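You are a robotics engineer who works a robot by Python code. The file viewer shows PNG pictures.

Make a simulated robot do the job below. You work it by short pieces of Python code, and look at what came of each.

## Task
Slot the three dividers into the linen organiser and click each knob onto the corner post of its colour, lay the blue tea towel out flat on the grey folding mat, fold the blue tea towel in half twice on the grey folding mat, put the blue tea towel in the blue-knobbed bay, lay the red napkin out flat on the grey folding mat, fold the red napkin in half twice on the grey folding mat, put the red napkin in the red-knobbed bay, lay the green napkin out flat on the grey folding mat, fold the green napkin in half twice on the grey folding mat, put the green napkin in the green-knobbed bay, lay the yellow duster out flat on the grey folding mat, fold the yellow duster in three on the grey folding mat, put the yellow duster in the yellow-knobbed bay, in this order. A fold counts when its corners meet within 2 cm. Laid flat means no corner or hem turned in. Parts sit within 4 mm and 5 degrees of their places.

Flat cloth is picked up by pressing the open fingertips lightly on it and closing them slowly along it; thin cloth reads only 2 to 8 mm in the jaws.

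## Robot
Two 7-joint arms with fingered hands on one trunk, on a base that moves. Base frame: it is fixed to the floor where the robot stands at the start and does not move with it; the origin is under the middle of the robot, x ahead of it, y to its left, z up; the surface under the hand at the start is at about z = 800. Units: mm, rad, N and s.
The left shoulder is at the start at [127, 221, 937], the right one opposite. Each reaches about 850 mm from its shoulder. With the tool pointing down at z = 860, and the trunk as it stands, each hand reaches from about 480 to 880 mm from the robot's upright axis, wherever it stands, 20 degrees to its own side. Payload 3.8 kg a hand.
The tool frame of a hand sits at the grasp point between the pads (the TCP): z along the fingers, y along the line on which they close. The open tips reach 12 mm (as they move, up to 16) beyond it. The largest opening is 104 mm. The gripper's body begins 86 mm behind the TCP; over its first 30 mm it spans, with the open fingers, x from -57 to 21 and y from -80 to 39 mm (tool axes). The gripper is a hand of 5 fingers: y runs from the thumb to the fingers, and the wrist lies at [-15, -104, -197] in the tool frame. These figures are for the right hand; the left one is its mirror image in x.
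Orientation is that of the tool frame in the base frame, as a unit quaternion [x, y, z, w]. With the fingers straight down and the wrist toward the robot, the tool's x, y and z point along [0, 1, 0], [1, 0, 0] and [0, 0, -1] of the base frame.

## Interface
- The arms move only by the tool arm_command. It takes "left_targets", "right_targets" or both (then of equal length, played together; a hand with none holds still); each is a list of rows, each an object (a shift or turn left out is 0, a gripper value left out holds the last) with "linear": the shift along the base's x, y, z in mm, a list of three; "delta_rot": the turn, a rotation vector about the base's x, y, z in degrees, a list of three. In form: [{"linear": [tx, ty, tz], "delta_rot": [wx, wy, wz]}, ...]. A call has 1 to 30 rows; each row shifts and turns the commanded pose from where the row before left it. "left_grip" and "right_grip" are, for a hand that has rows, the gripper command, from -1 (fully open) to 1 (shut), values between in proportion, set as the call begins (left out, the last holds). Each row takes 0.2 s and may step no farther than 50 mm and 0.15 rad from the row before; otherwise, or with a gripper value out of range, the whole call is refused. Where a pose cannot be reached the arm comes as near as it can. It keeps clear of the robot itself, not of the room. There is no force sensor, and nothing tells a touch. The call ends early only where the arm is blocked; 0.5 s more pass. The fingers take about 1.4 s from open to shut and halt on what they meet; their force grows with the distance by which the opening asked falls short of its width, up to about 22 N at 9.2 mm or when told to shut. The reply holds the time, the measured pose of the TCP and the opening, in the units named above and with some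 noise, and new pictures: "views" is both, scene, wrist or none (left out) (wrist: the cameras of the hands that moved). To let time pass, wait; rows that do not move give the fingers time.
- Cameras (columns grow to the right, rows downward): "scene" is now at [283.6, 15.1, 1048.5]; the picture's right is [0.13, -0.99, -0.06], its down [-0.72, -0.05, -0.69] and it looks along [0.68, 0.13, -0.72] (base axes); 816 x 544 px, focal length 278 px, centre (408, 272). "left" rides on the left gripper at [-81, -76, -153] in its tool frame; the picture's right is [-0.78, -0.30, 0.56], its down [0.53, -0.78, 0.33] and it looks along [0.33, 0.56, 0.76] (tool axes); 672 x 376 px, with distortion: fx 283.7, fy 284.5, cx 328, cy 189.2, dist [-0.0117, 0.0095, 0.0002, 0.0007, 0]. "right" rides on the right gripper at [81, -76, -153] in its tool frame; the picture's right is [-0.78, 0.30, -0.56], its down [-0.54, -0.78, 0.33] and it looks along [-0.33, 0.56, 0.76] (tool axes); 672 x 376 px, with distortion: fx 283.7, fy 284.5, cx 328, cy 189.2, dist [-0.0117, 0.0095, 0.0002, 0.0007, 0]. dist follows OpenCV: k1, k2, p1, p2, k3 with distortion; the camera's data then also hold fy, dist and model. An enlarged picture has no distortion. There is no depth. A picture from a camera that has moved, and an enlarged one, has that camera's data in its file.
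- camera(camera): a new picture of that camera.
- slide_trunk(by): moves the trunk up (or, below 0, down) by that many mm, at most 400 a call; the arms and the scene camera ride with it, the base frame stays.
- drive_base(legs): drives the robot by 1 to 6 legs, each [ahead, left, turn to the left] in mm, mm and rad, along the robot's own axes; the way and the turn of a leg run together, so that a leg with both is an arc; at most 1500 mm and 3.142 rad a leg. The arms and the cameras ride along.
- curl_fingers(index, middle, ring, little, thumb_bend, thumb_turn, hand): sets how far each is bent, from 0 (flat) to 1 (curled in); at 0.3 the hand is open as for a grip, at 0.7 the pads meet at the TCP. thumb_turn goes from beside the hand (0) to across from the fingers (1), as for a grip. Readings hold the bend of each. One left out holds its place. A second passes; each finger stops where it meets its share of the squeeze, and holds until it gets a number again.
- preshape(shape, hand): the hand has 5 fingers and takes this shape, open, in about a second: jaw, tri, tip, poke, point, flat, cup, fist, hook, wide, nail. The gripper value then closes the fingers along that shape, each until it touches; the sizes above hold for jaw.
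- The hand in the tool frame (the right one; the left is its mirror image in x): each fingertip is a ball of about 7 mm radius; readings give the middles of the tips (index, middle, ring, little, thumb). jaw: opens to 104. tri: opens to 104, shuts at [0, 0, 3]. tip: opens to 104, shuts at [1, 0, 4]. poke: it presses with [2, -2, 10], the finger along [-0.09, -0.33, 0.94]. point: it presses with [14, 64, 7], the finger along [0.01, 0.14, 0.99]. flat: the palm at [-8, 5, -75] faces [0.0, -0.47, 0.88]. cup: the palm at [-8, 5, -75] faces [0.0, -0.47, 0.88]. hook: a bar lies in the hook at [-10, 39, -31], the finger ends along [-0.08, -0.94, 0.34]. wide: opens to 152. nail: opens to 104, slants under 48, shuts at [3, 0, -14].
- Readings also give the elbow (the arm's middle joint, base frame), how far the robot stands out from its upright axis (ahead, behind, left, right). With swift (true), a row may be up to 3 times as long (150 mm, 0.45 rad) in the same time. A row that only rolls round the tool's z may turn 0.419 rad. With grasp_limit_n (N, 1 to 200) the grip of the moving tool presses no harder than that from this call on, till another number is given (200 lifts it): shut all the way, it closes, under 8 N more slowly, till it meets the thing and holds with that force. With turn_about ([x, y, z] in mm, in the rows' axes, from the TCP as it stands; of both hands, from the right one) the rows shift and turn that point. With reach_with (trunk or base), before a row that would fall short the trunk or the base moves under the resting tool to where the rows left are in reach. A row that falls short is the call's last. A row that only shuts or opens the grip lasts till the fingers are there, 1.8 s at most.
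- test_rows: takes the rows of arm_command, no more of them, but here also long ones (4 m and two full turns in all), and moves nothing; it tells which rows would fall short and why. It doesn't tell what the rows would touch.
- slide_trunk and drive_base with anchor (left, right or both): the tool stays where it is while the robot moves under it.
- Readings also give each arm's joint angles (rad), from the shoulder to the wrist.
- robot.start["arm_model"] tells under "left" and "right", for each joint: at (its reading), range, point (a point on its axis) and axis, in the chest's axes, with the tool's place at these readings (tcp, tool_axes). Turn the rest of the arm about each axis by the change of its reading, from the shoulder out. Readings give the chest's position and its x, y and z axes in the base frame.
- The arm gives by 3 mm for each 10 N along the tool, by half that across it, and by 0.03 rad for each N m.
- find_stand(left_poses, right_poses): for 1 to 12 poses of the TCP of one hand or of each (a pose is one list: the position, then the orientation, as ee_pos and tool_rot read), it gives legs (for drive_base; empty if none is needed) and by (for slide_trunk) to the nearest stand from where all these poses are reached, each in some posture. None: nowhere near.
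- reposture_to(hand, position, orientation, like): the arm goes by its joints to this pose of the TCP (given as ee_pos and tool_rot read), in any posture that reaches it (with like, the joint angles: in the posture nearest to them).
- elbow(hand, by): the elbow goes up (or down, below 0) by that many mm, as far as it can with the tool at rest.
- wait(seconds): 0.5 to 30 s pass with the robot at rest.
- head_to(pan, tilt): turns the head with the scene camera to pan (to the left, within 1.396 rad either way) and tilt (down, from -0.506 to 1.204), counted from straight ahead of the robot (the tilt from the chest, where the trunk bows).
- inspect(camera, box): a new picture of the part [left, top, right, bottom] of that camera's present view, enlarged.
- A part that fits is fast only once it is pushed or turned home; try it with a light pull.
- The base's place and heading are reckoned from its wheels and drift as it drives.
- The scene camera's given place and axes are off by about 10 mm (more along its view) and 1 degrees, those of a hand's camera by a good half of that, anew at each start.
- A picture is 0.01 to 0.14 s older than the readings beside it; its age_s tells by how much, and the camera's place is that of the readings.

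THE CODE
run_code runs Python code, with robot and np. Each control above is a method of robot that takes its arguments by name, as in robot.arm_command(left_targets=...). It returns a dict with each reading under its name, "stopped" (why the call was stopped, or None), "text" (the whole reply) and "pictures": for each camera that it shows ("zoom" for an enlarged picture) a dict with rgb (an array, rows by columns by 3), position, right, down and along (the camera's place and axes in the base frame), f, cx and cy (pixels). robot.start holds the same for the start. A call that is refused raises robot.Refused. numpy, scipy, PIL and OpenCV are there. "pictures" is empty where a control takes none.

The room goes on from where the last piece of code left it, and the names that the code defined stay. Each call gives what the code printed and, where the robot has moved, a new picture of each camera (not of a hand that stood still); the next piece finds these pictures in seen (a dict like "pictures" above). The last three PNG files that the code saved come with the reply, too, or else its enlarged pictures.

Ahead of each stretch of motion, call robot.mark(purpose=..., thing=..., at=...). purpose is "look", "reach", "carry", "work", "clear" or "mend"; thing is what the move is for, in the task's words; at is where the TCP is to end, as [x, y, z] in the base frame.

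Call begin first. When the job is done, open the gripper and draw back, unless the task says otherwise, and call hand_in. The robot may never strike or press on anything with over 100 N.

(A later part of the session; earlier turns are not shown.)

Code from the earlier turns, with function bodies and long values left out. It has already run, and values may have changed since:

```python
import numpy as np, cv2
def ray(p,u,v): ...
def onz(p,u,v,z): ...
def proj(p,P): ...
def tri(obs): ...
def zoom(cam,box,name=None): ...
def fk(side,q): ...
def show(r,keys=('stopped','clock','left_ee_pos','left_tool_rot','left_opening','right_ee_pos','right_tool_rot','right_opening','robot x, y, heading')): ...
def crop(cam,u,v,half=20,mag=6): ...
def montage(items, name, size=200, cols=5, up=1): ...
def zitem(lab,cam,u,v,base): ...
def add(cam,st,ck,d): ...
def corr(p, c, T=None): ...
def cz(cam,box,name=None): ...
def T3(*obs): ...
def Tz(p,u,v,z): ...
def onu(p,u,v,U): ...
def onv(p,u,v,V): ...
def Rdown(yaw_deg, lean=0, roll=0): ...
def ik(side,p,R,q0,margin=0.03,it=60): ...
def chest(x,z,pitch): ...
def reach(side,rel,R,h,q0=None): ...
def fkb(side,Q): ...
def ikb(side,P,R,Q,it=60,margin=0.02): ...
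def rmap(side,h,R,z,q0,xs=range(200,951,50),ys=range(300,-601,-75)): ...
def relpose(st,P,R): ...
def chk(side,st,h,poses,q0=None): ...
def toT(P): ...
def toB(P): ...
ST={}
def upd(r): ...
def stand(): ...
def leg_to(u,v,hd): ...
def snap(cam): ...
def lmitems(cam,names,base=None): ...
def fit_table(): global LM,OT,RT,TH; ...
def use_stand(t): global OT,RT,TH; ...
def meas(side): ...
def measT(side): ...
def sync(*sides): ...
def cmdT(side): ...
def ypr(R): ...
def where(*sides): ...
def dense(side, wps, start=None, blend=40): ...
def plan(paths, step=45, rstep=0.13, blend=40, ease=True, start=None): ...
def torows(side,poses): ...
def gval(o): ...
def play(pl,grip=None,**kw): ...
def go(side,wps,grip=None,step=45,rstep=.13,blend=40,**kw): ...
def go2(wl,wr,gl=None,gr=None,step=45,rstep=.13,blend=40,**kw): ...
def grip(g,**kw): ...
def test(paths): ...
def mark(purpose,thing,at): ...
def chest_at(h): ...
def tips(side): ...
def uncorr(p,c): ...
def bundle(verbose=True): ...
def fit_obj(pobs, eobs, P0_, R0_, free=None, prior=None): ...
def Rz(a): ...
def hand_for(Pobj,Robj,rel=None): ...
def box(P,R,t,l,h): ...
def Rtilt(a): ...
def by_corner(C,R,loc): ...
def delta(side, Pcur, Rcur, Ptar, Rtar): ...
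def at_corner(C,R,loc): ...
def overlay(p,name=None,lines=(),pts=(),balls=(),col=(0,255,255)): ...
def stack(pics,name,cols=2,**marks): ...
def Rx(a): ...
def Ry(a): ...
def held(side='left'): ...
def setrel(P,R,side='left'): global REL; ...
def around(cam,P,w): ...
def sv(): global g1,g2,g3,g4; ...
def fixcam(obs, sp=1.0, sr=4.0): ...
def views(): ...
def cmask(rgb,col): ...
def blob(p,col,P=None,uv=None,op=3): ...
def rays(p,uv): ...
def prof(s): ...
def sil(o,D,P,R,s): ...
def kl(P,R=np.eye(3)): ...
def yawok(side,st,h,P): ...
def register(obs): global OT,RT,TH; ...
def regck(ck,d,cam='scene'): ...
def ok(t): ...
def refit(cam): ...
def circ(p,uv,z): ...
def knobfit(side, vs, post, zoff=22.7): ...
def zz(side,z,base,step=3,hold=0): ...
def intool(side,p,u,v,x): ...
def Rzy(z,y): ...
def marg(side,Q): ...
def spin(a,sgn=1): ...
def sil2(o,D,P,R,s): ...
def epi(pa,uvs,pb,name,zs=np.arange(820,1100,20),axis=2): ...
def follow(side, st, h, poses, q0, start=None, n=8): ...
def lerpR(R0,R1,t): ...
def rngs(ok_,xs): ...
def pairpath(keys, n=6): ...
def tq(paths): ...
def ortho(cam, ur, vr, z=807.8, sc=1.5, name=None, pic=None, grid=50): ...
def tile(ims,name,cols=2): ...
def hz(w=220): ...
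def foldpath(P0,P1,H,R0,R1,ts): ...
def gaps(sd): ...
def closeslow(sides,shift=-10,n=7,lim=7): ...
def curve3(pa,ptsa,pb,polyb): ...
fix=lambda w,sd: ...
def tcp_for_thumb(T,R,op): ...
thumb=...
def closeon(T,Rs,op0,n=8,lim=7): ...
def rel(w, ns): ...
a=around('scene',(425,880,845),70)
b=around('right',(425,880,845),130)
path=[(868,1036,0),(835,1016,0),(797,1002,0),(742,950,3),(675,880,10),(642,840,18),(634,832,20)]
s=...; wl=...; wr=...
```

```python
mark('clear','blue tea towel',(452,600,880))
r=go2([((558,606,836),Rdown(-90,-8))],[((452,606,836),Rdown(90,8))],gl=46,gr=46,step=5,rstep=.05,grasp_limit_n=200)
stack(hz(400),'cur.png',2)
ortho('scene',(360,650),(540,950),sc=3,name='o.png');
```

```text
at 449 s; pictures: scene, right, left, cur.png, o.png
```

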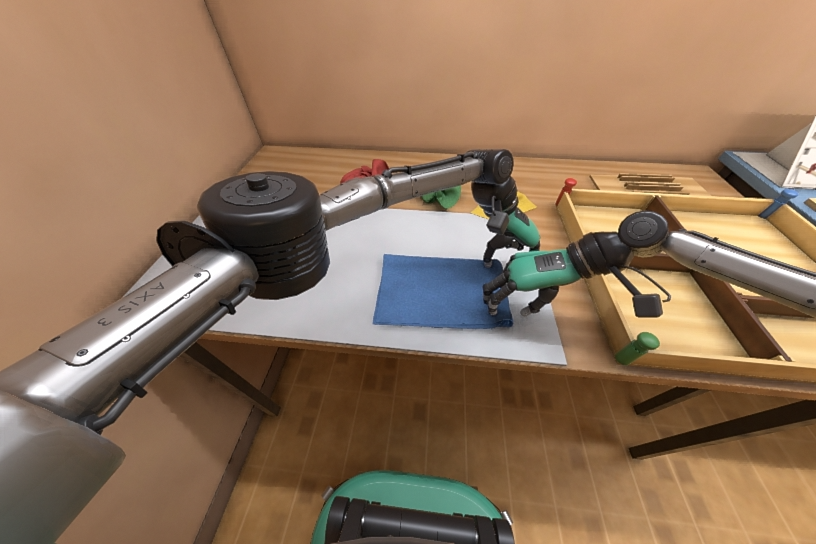

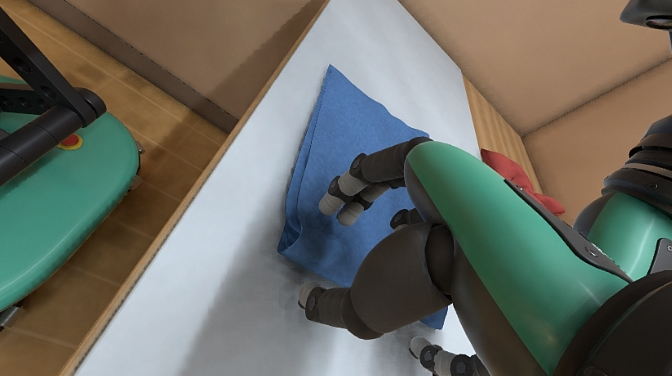

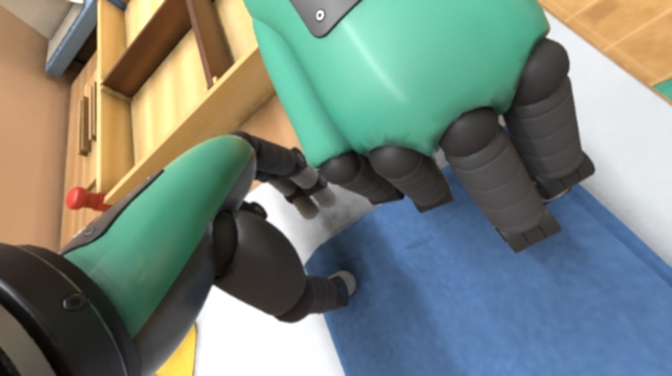

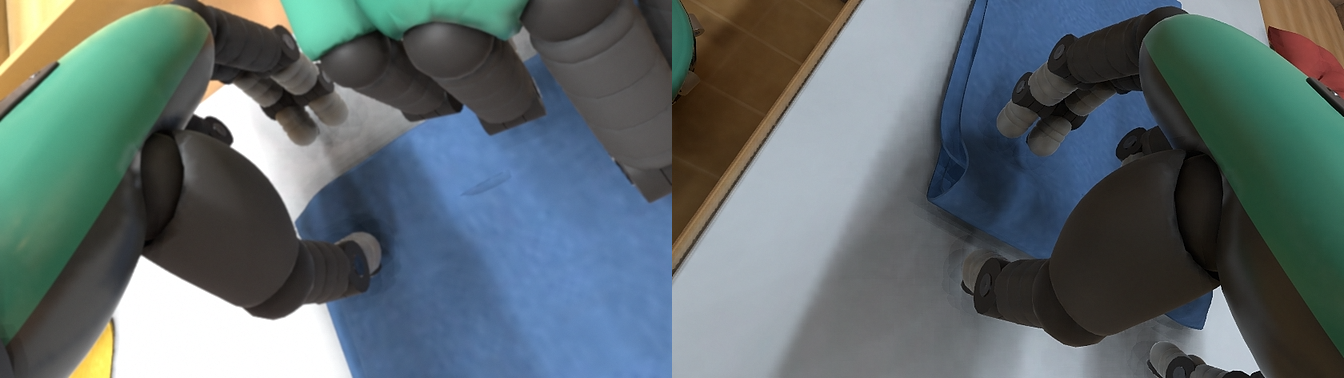

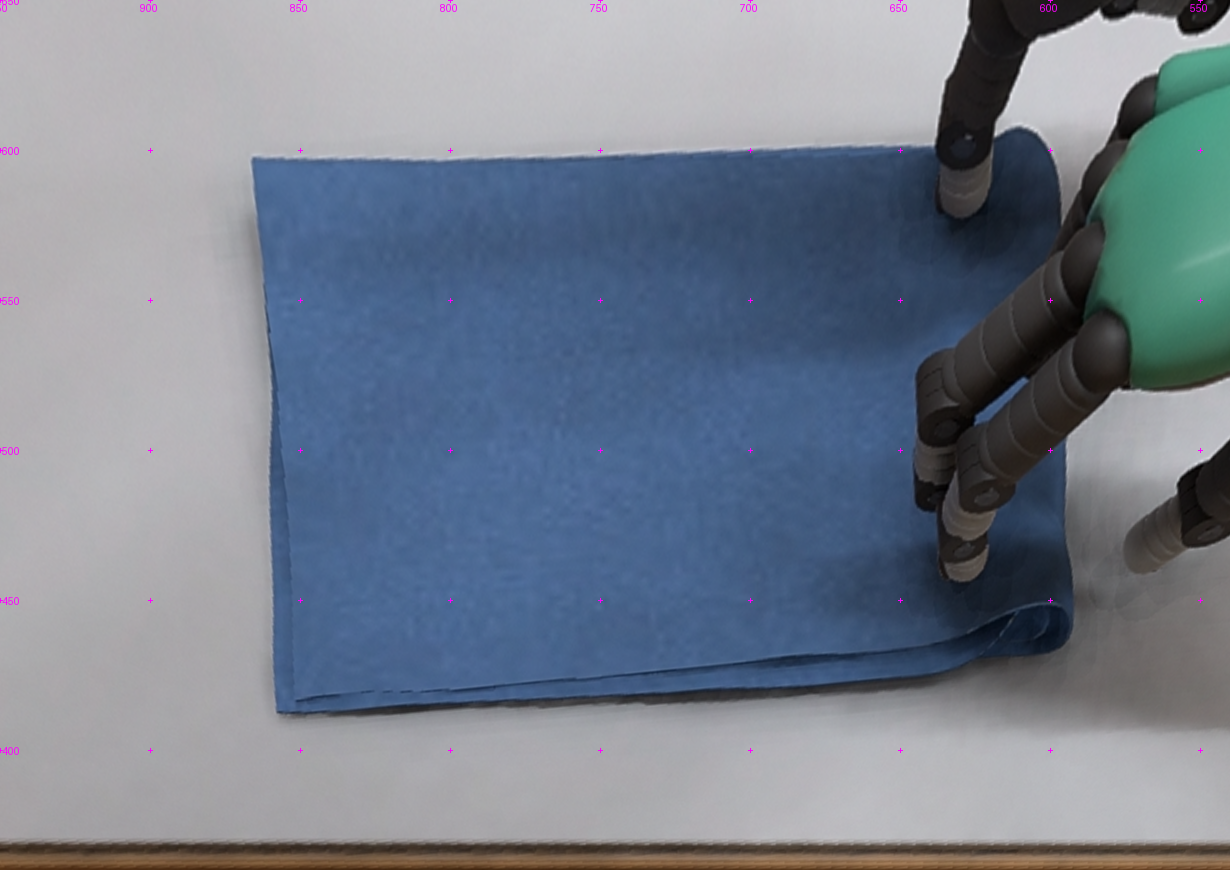

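```python
a=around('scene',(412,850,810),60);b=around('right',(412,845,810),80)
stack([a,b],'cur.png',2)
```

```text
at 449 s; pictures: cur.png
```

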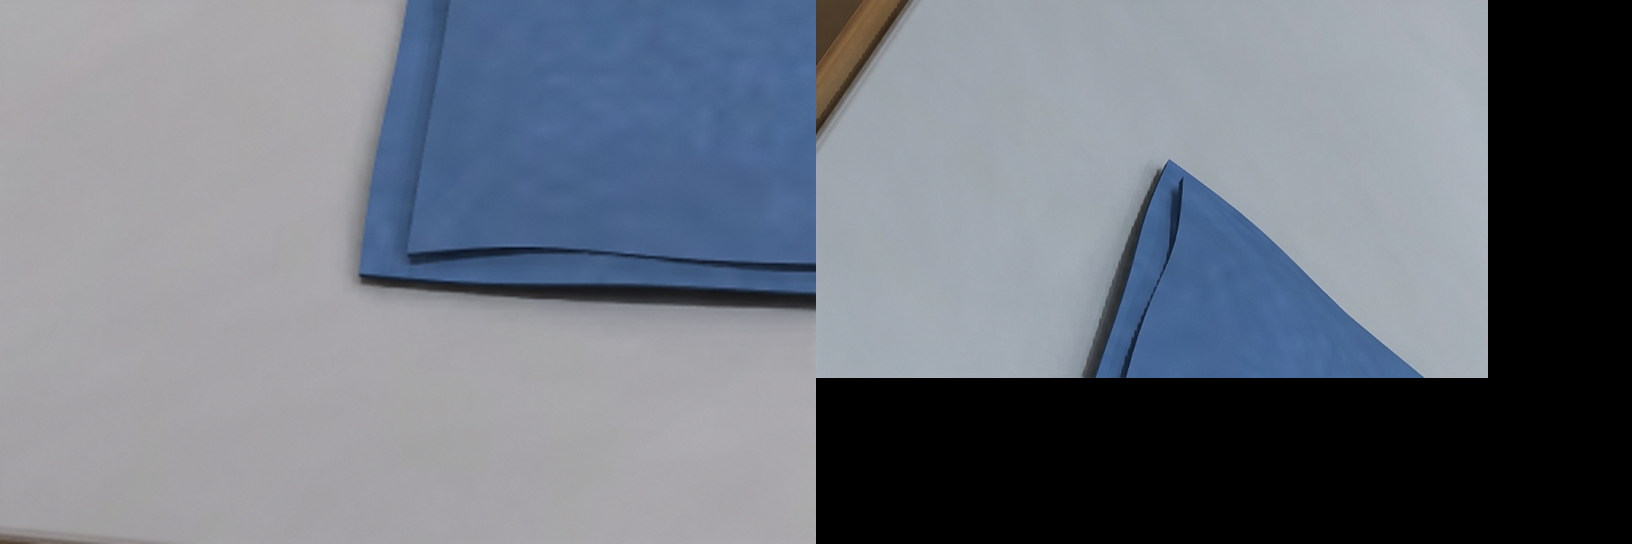

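```python
RLk=Rdown(-62,45)
wl=[((558,612,885),cmdT('left')[1]),((500,850,900),Rdown(-70,20)),((425,935,838),RLk)]
wr=[((452,604,880),cmdT('right')[1]),((452,606,890),Rdown(50,4)),((455,612,885),Rdown(5,0))]
s=tq({'left':wl,'right':wr});print(s)
if 'every' in s:
    mark('look','blue tea towel',wl[-1][0])
    r=go2(wl,wr,gl=70,step=38)
    where('left','right');print(ST['stands out'])
    b=around('left',(415,845,810),130);a=around('scene',(412,850,810),60)
    stack([a,b],'cur.png',2)
```

```text
every row is in reach
left T [423.9 933.5 841.2] ypr [-62.1  45.2   0.4] cmd [425. 935. 838.] open 63.0 elbow [  53. 1239. 1037.] q [-0.11, 1.232, -0.283, 1.92, 2.882, -0.642, -2.004]
right T [454.7 612.3 886.3] ypr [4.6 0.3 0. ] cmd [455. 612. 885.] open 45.2 elbow [ 220.  286. 1099.] q [1.422, 1.038, -1.487, 2.29, 0.735, -1.304, 1.262]
[519.0, 365.0, 567.0, 520.0]
at 453 s; pictures: scene, right, left, cur.png
```

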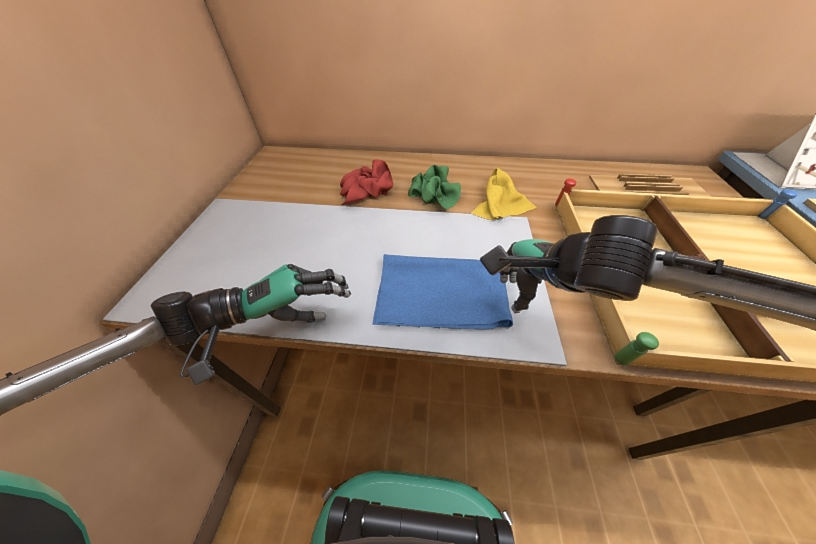

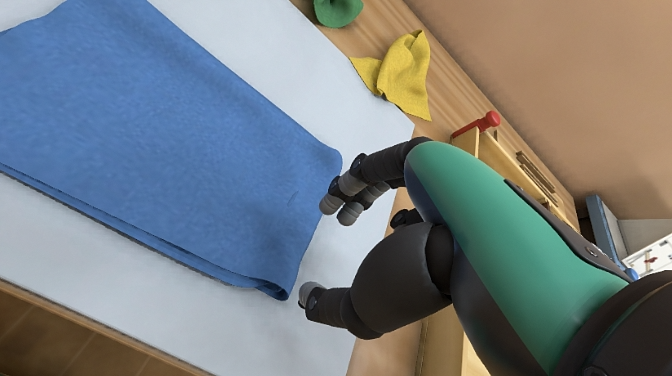

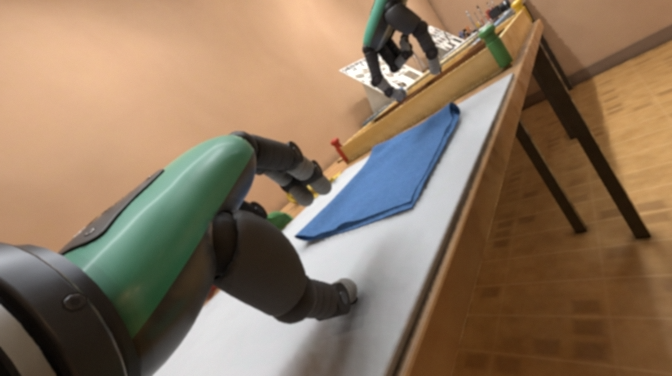

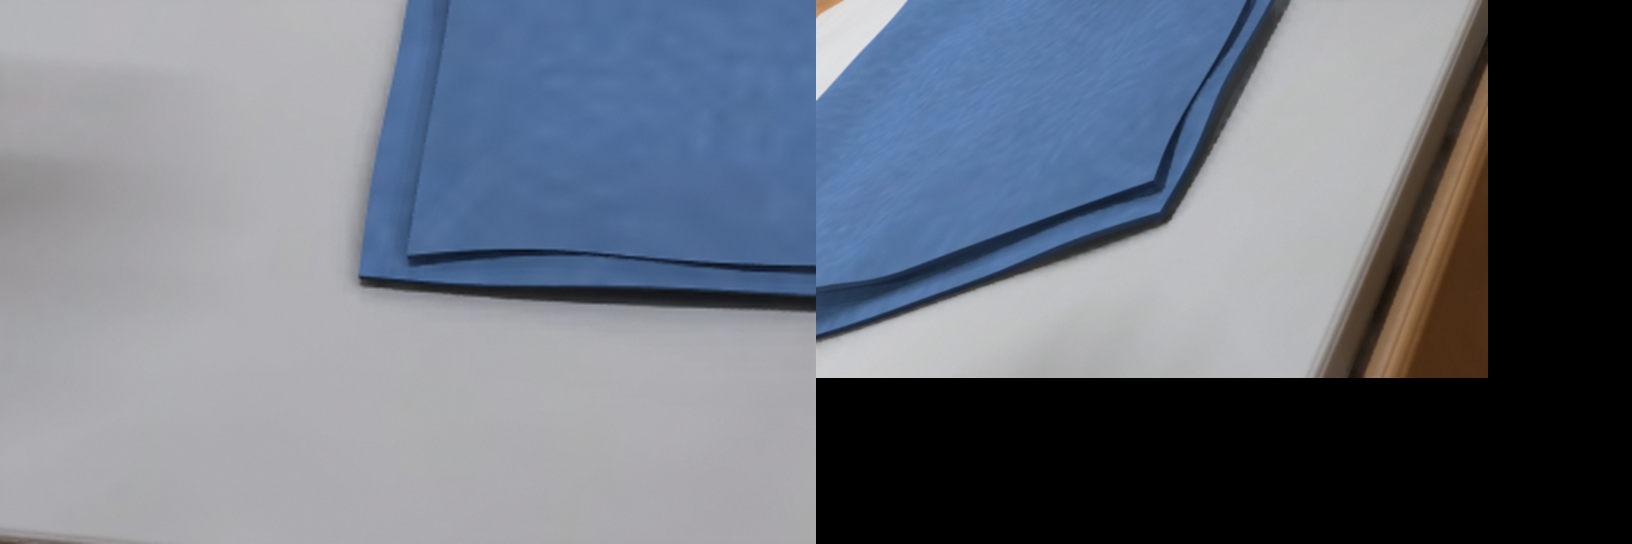

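```python
b=cz('left',[280,170,440,260]);a=around('scene',(580,855,815),70)
b2=cz('left',[285,210,365,255]);b3=cz('left',[370,95,480,220])
stack([a,b,b2,b3],'cur.png',2)
```

```text
at 453 s; pictures: cur.png
```

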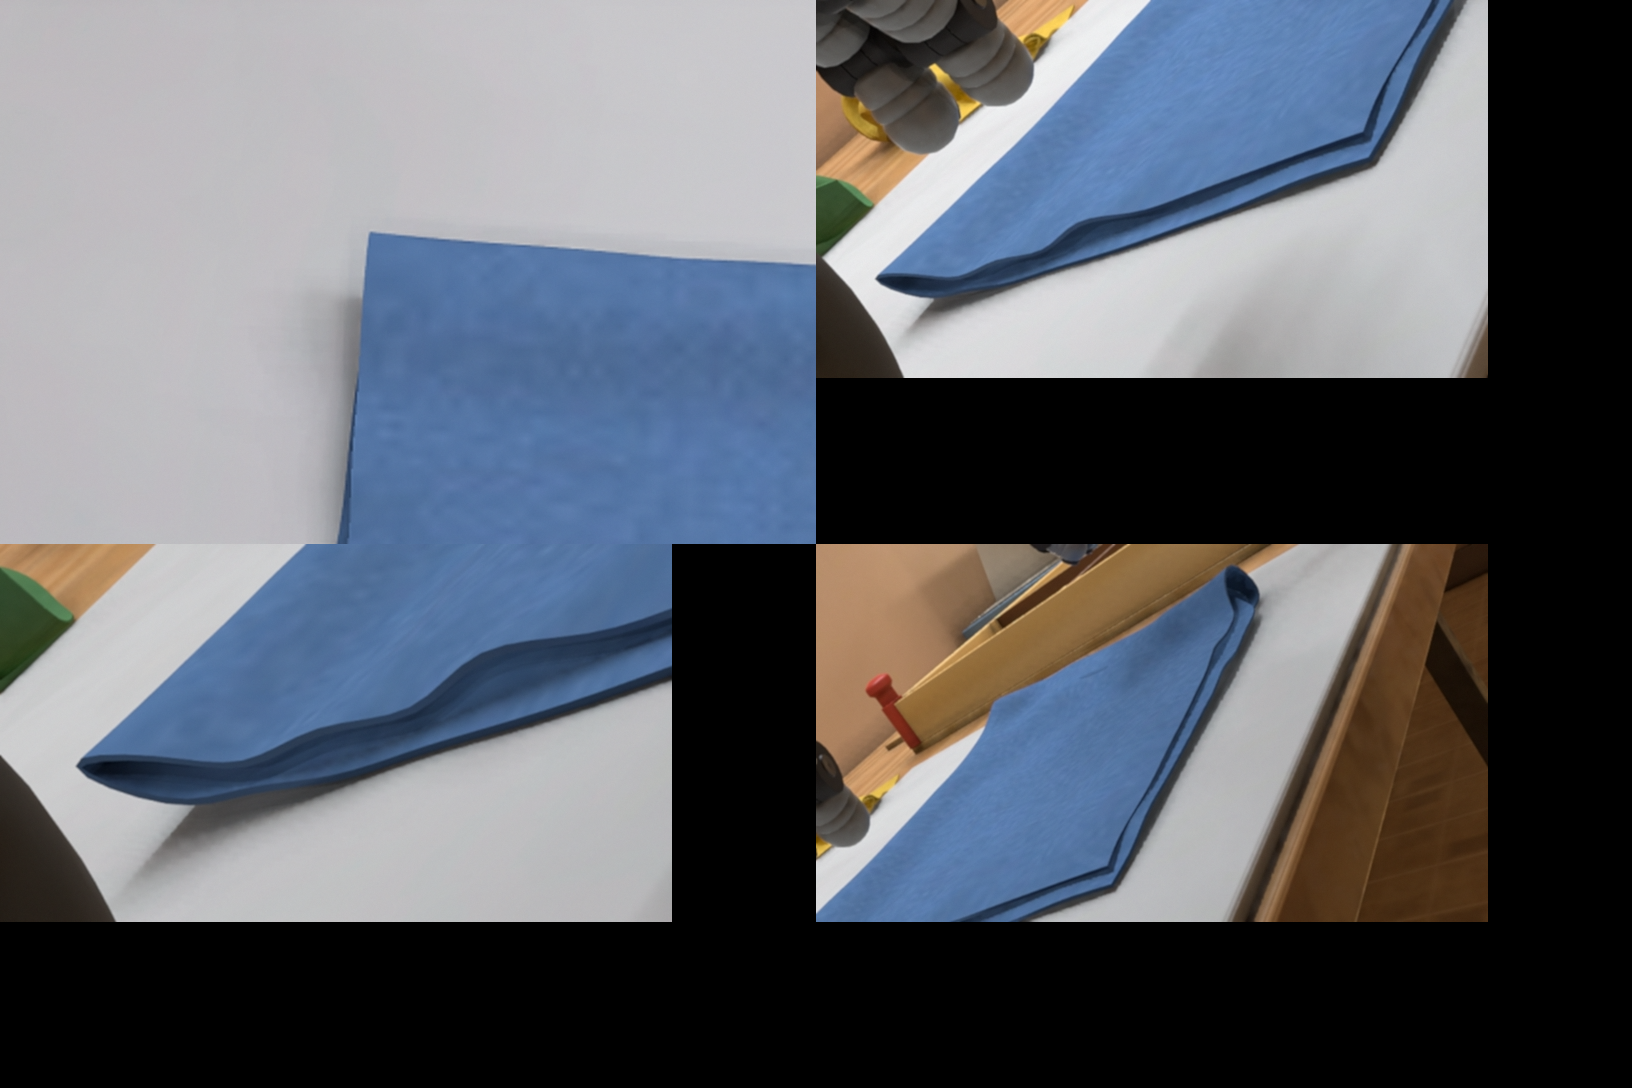

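```python
print(T3((a,370,233),(b2,78,222)))
for q in [(130,250),(185,260),(260,248),(400,215),(550,170)]:
    print(q,toT(onv(b2,*q,859.)) if False else onv(b2,*q,859.))
```

```text
(array([577.82, 860.99, 827.62]), [0.8, 0.8])
(130, 250) [342.63 859.   894.26]
(185, 260) [342.39 859.   894.  ]
(260, 248) [341.99 859.   893.77]
(400, 215) [341.18 859.   893.4 ]
(550, 170) [340.26 859.   893.07]
at 453 s; pictures: none, as the robot has not moved
```

```python
def onax(p,x,y,ax,val):
    o,d=ray(p,x,y);A=toT(o);Bq=toT(o+d*100);return A+(Bq-A)*(val-A[ax])/(Bq[ax]-A[ax])
def onv(p,x,y,V): return onax(p,x,y,1,V)
def onu(p,x,y,U): return onax(p,x,y,0,U)
for q in [(130,250),(185,260),(260,248),(400,215),(550,170)]: print(q,onv(b2,*q,859.))
RLf=Rdown(-90,22)
T=[(520,905,850),(598,885,835),(600,872,816.5),(580,856,816),(562,851,816)]
wl=[(tcp_for_thumb(t,RLf,50),RLf) for t in T]
wl=[(cmdT('left')[0]+[5,0,30],cmdT('left')[1])]+wl
print(tq({'left':wl}))
```

```text
(130, 250) [573.32 859.   819.39]
(185, 260) [563.06 859.   814.96]
(260, 248) [545.64 859.   812.97]
(400, 215) [514.85 859.   811.07]
(550, 170) [485.03 859.   810.52]
every row is in reach
at 453 s; pictures: scene
```

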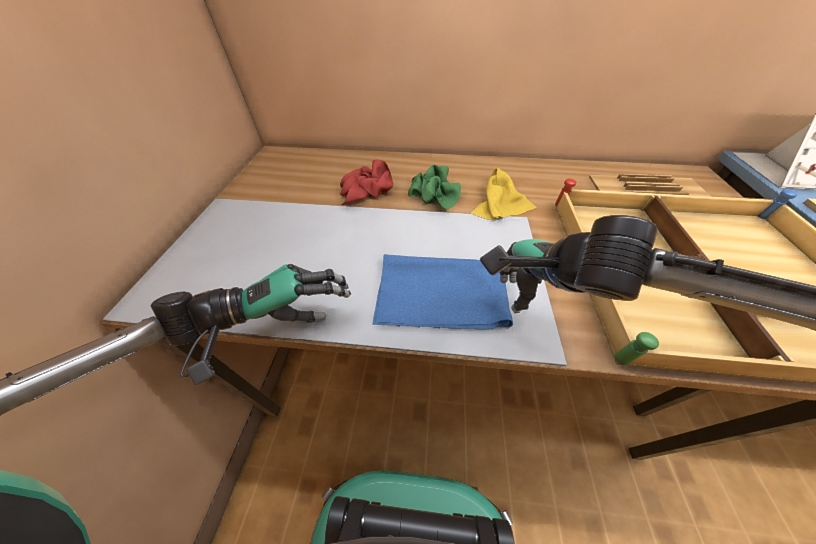

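```python
T=[(520,905,852),(603,866,838),(603,855,816.5)]
wl=[(cmdT('left')[0]+[5,0,28],cmdT('left')[1])]+[(tcp_for_thumb(t,RLf,50),RLf) for t in T]
mark('mend','blue tea towel',wl[-1][0])
r=go('left',wl,grip=50,step=28,blend=15)
print(thumb('left'))
r=go('left',[(tcp_for_thumb((560,851,816.5),RLf,50),RLf)],step=6)
print(thumb('left'));where('left')
stack([around('left',(560,850,820),260),around('scene',(540,850,815),120)],'cur.png',2)
```

```text
[601.55 854.23 815.82]
[558.75 851.56 816.62]
left T [559.3 822.5 831.8] ypr [-89.6  22.    0.2] cmd [560.  821.9 831.2] open 49.0 elbow [ 261. 1105.  995.] q [1.014, 0.565, -0.883, 1.185, 1.934, -1.211, -1.347]
at 458 s; pictures: scene, left, cur.png
```

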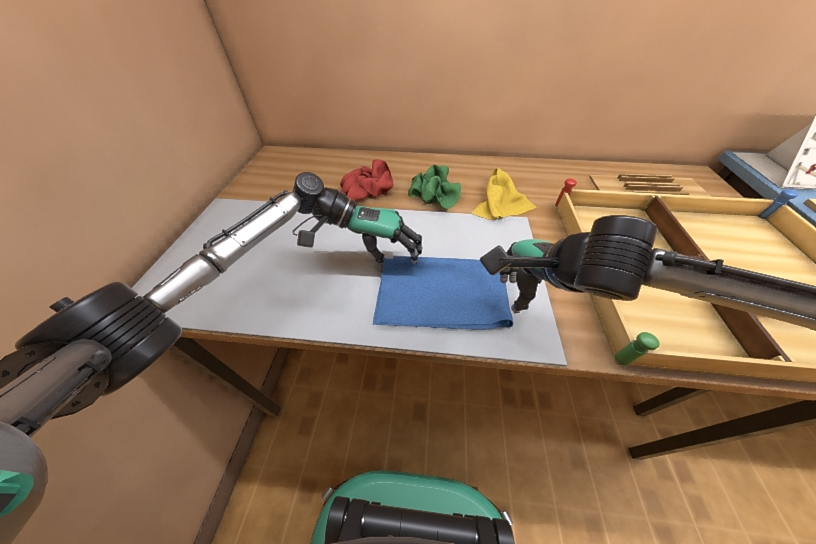

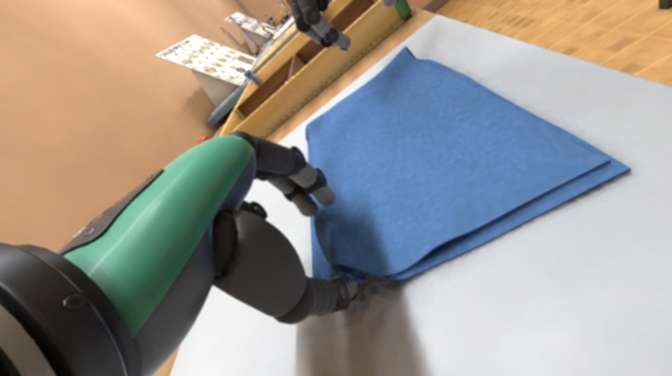

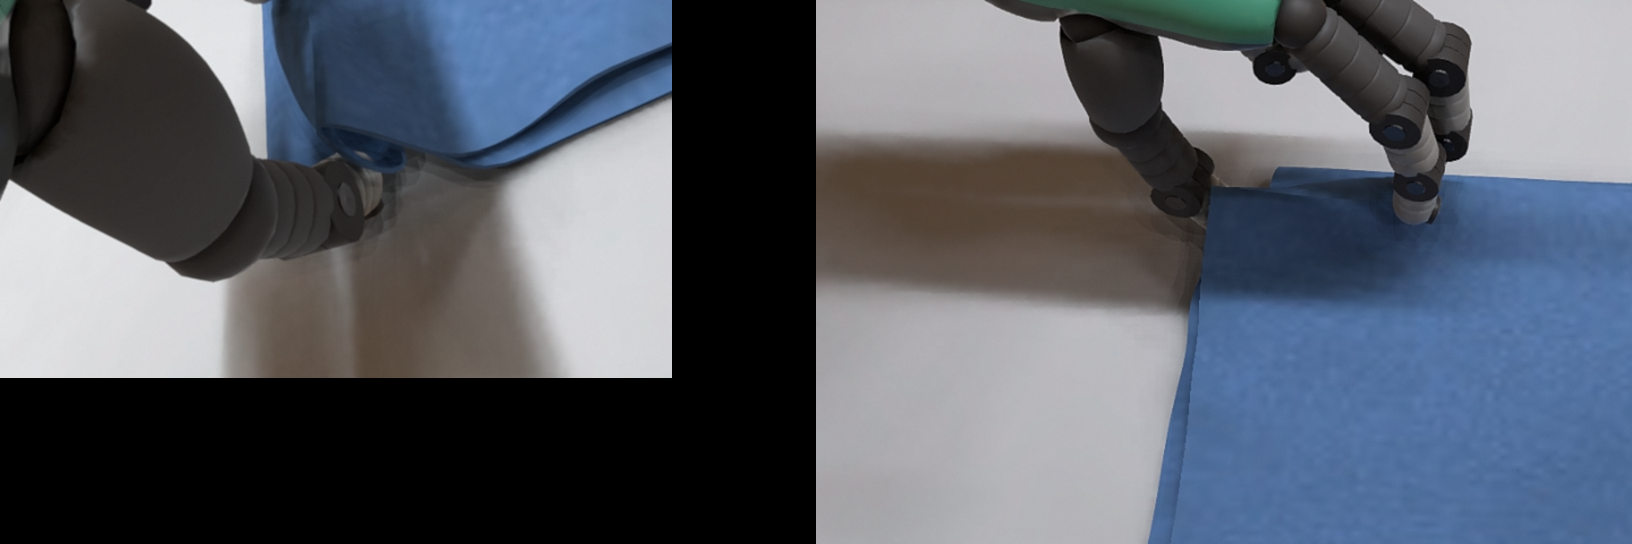

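```python
sa=around('scene',(540,850,815),120);print([Tz(sa,459,168,z) for z in (810,815,820)])
r=go('left',[(tcp_for_thumb((563,846,820),RLf,50),RLf),(tcp_for_thumb((564,841,826),RLf,50),RLf)],step=4,blend=2)
print(thumb('left'))
stack([around('left',(560,845,825),260),around('scene',(540,850,815),120)],'cur.png',2)
```

```text
[array([592.58, 842.66, 810.  ]), array([587.88, 841.77, 815.  ]), array([583.18, 840.89, 820.  ])]
[563.22 840.39 826.72]
at 459 s; pictures: scene, left, cur.png
```

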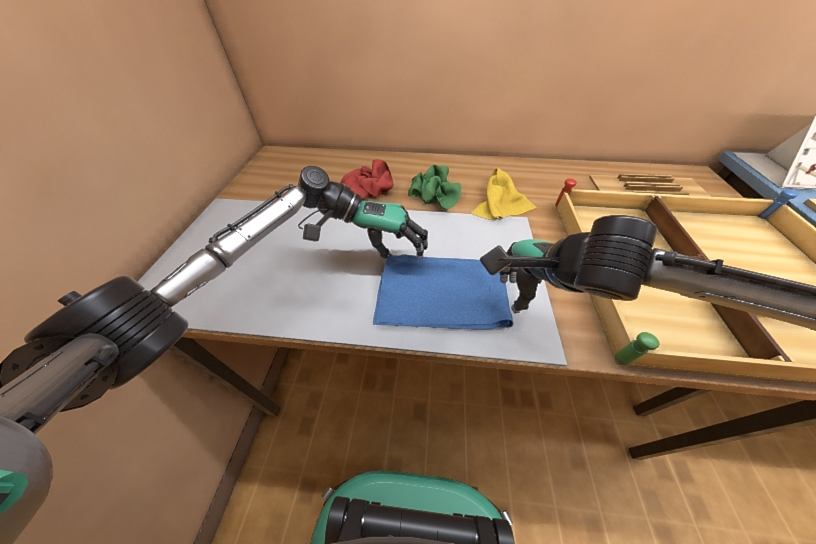

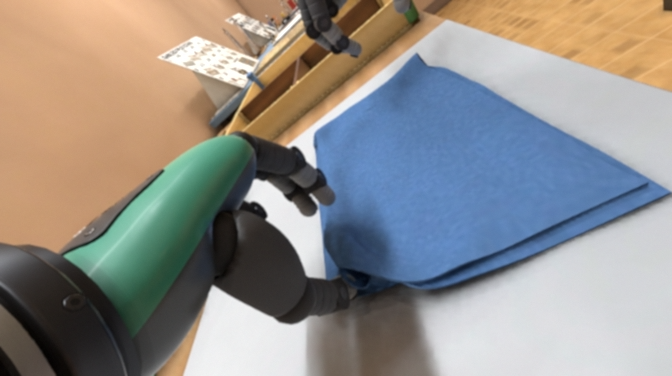

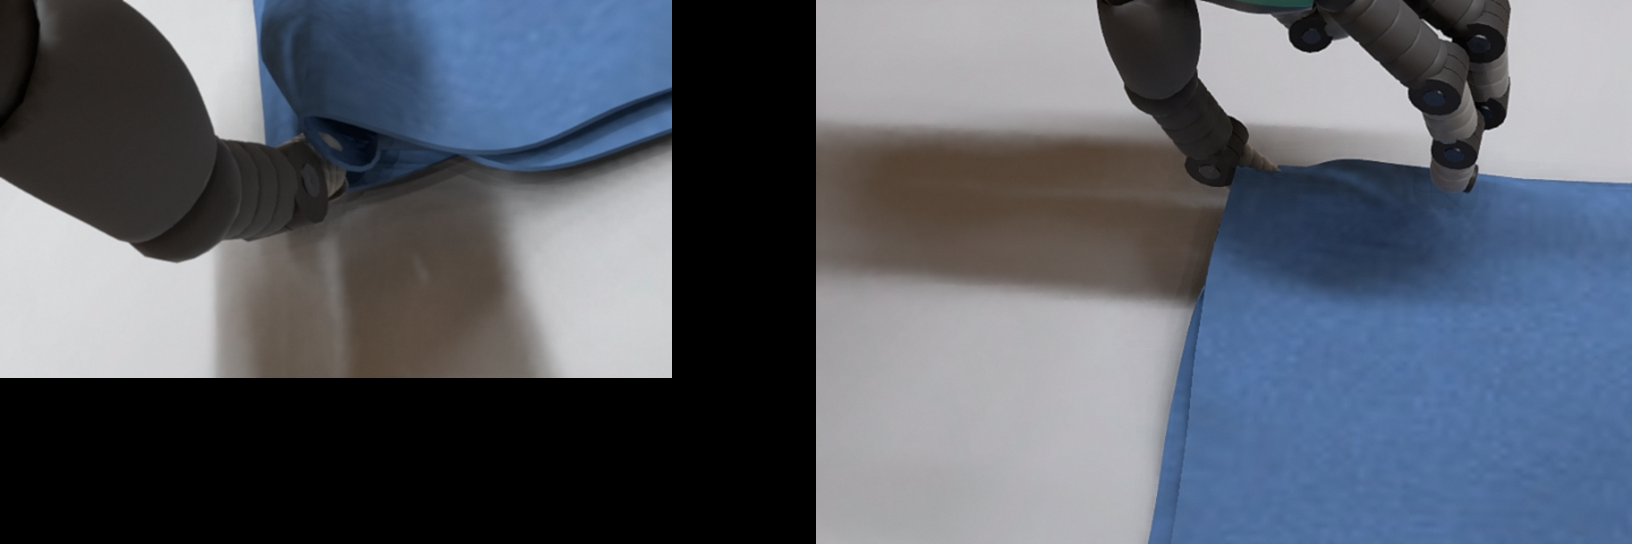

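```python
r=closeon({'left':(563,838,826)},{'left':RLf},50,n=9)
print(gaps('left'))
P,R=cmdT('left')
r=go('left',[((564,800,880),RLf)],grip=0,step=10,grasp_limit_n=12)
where('left');print(gaps('left'))
stack([snap('left'),around('scene',(500,820,830),200)],'cur.png',2)
ortho('scene',(360,650),(540,950),sc=3,name='o.png');
```

```text
[14.6 13.2]
left T [563.8 799.2 881.2] ypr [-89.6  22.    0.2] cmd [564. 800. 880.] open 0.0 elbow [ 278. 1102. 1009.] q [1.094, 0.557, -0.895, 1.248, 1.922, -1.213, -1.218]
[14.1  9.9]
at 464 s; pictures: scene, left, cur.png, o.png
```

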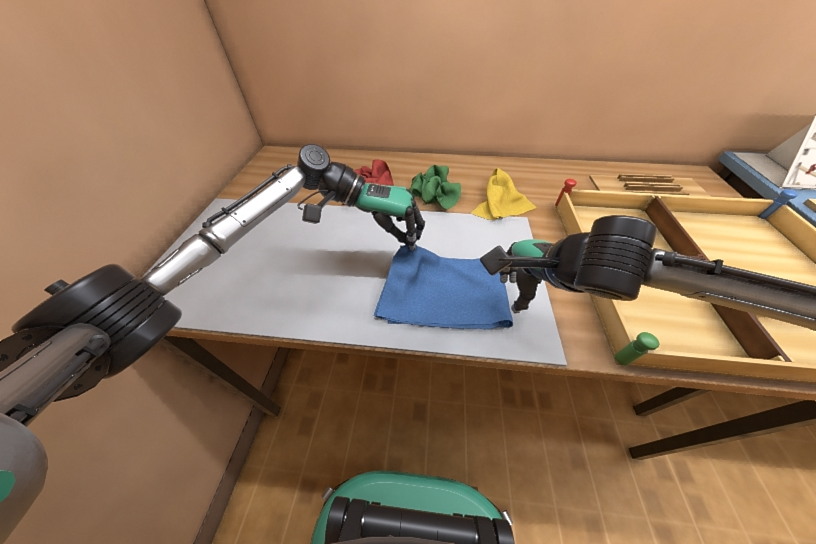

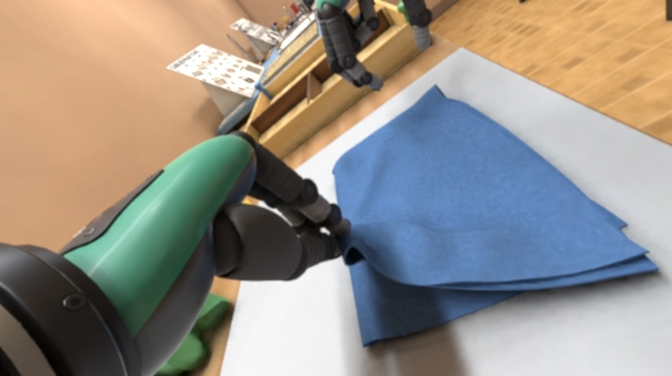

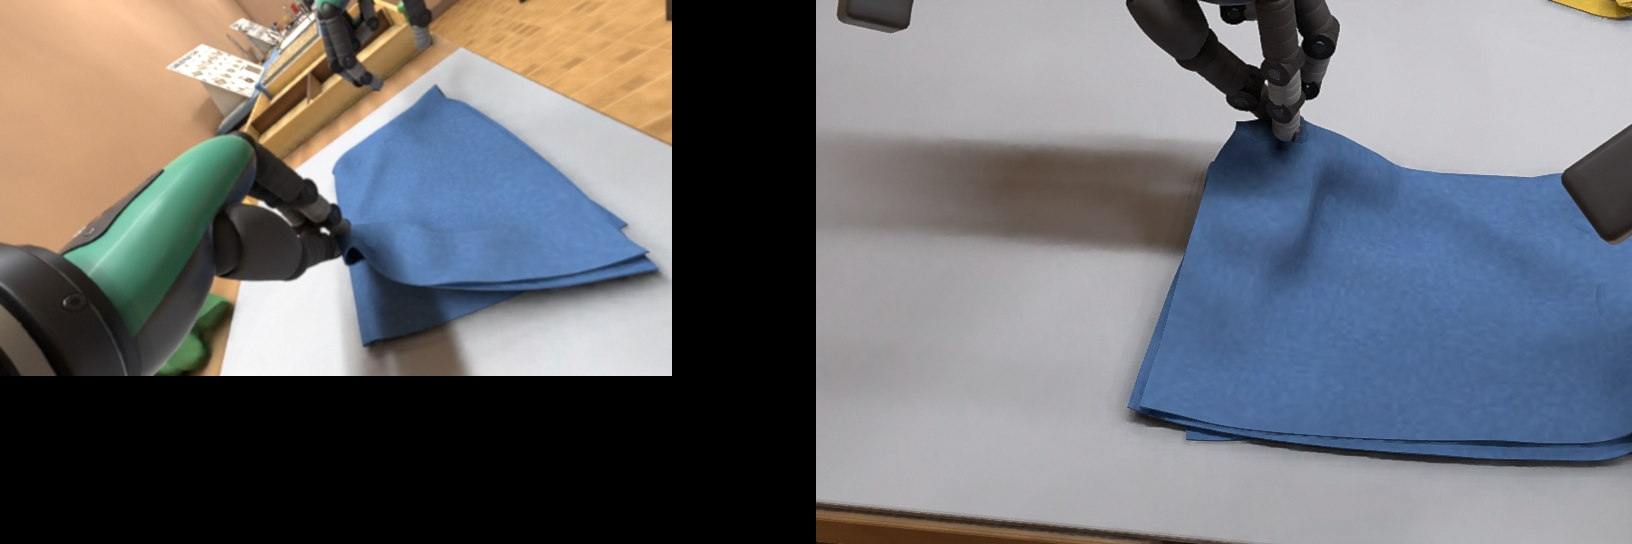

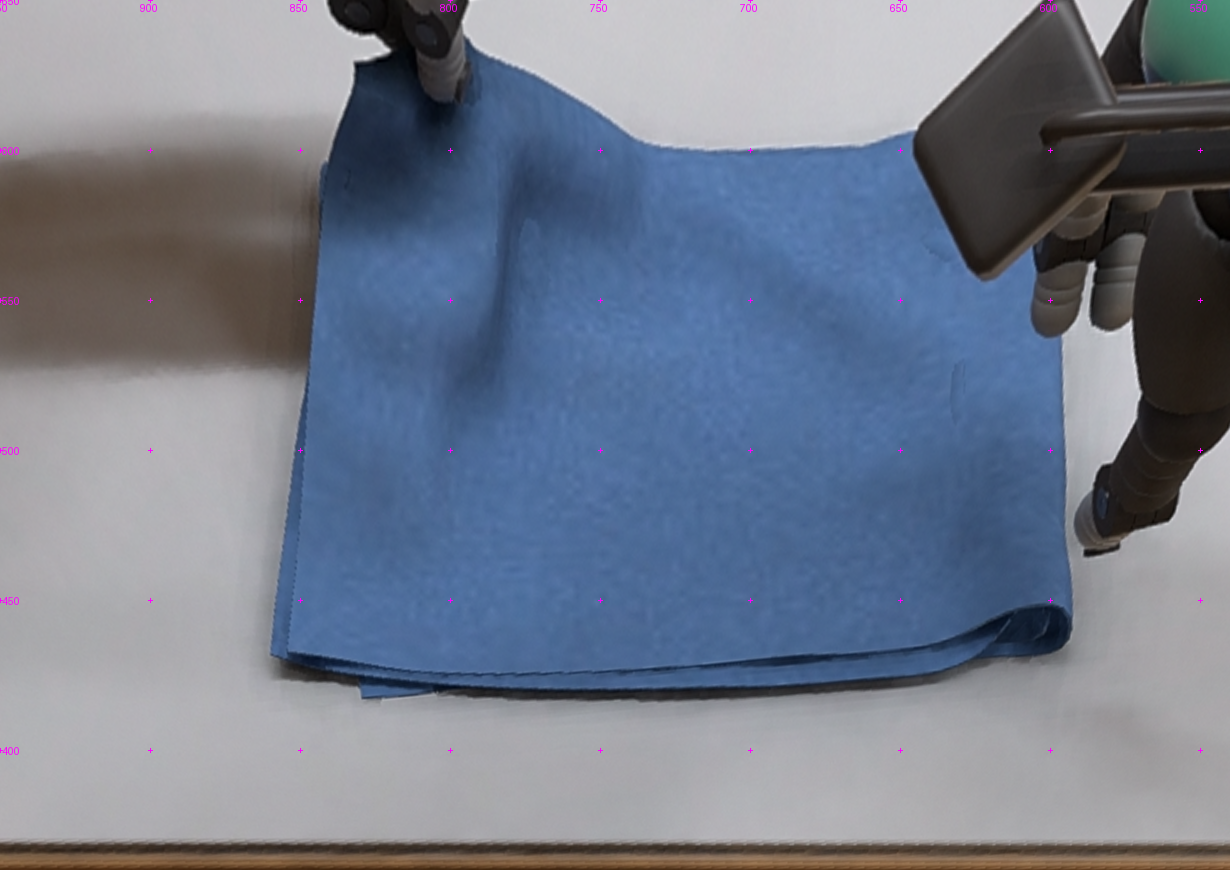

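```python
print(stand(), measT('left')[0], measT('right')[0], gaps('left'))
import inspect as _ins
p=snap('scene')
im,raw,f=ortho('scene',(360,790),(500,1000),sc=2,name='o1.png')
```

```text
[ -3.06 742.97  -0.08] [563.76 799.22 881.2 ] [455.14 612.78 885.8 ] [14.1  9.9]
at 464 s; pictures: o1.png
```

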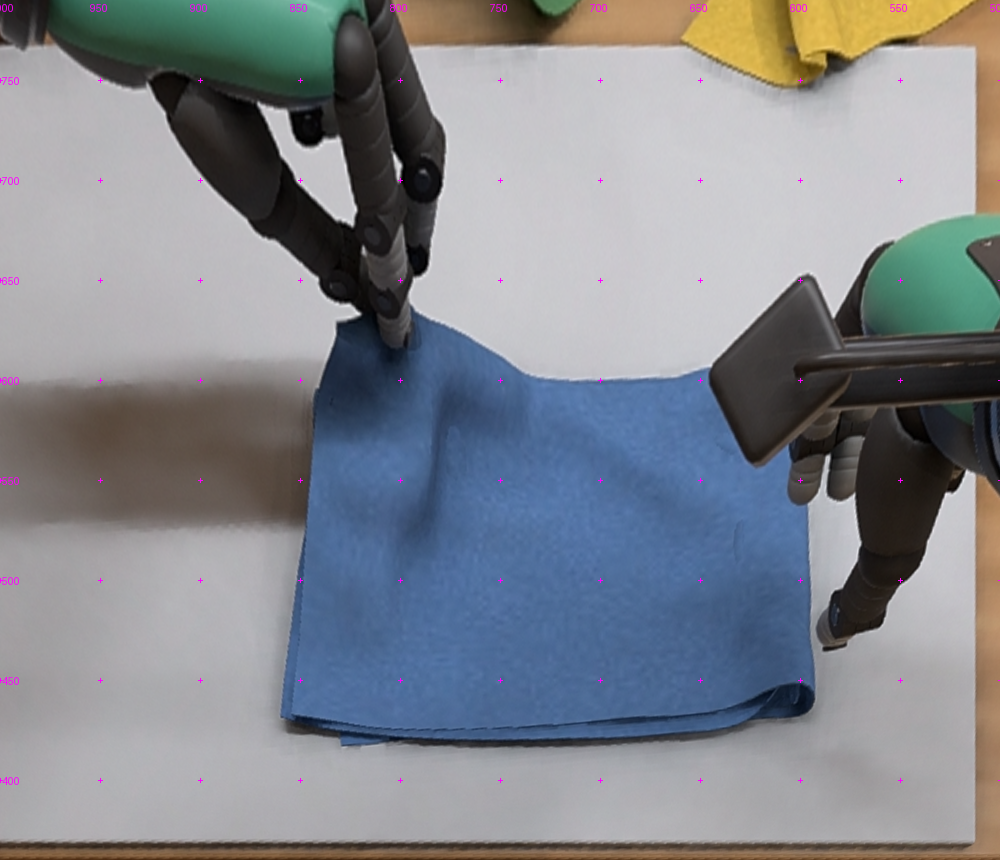

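```python
ps=[snap('scene'),snap('left'),snap('right')]
stack(ps,'all.png',cols=2)
a=around('right',np.array([470,850,820.]),200);b=around('left',np.array([480,850,815.]),260)
c=around('scene',np.array([480,850,820.]),240)
stack([a,b,c],'z.png',cols=2)
print(ST['left_elbow'] if 'left_elbow' in ST else ST.keys())
```

```text
[588.4, 983.7, 1009.1]
at 464 s; pictures: all.png, z.png
```

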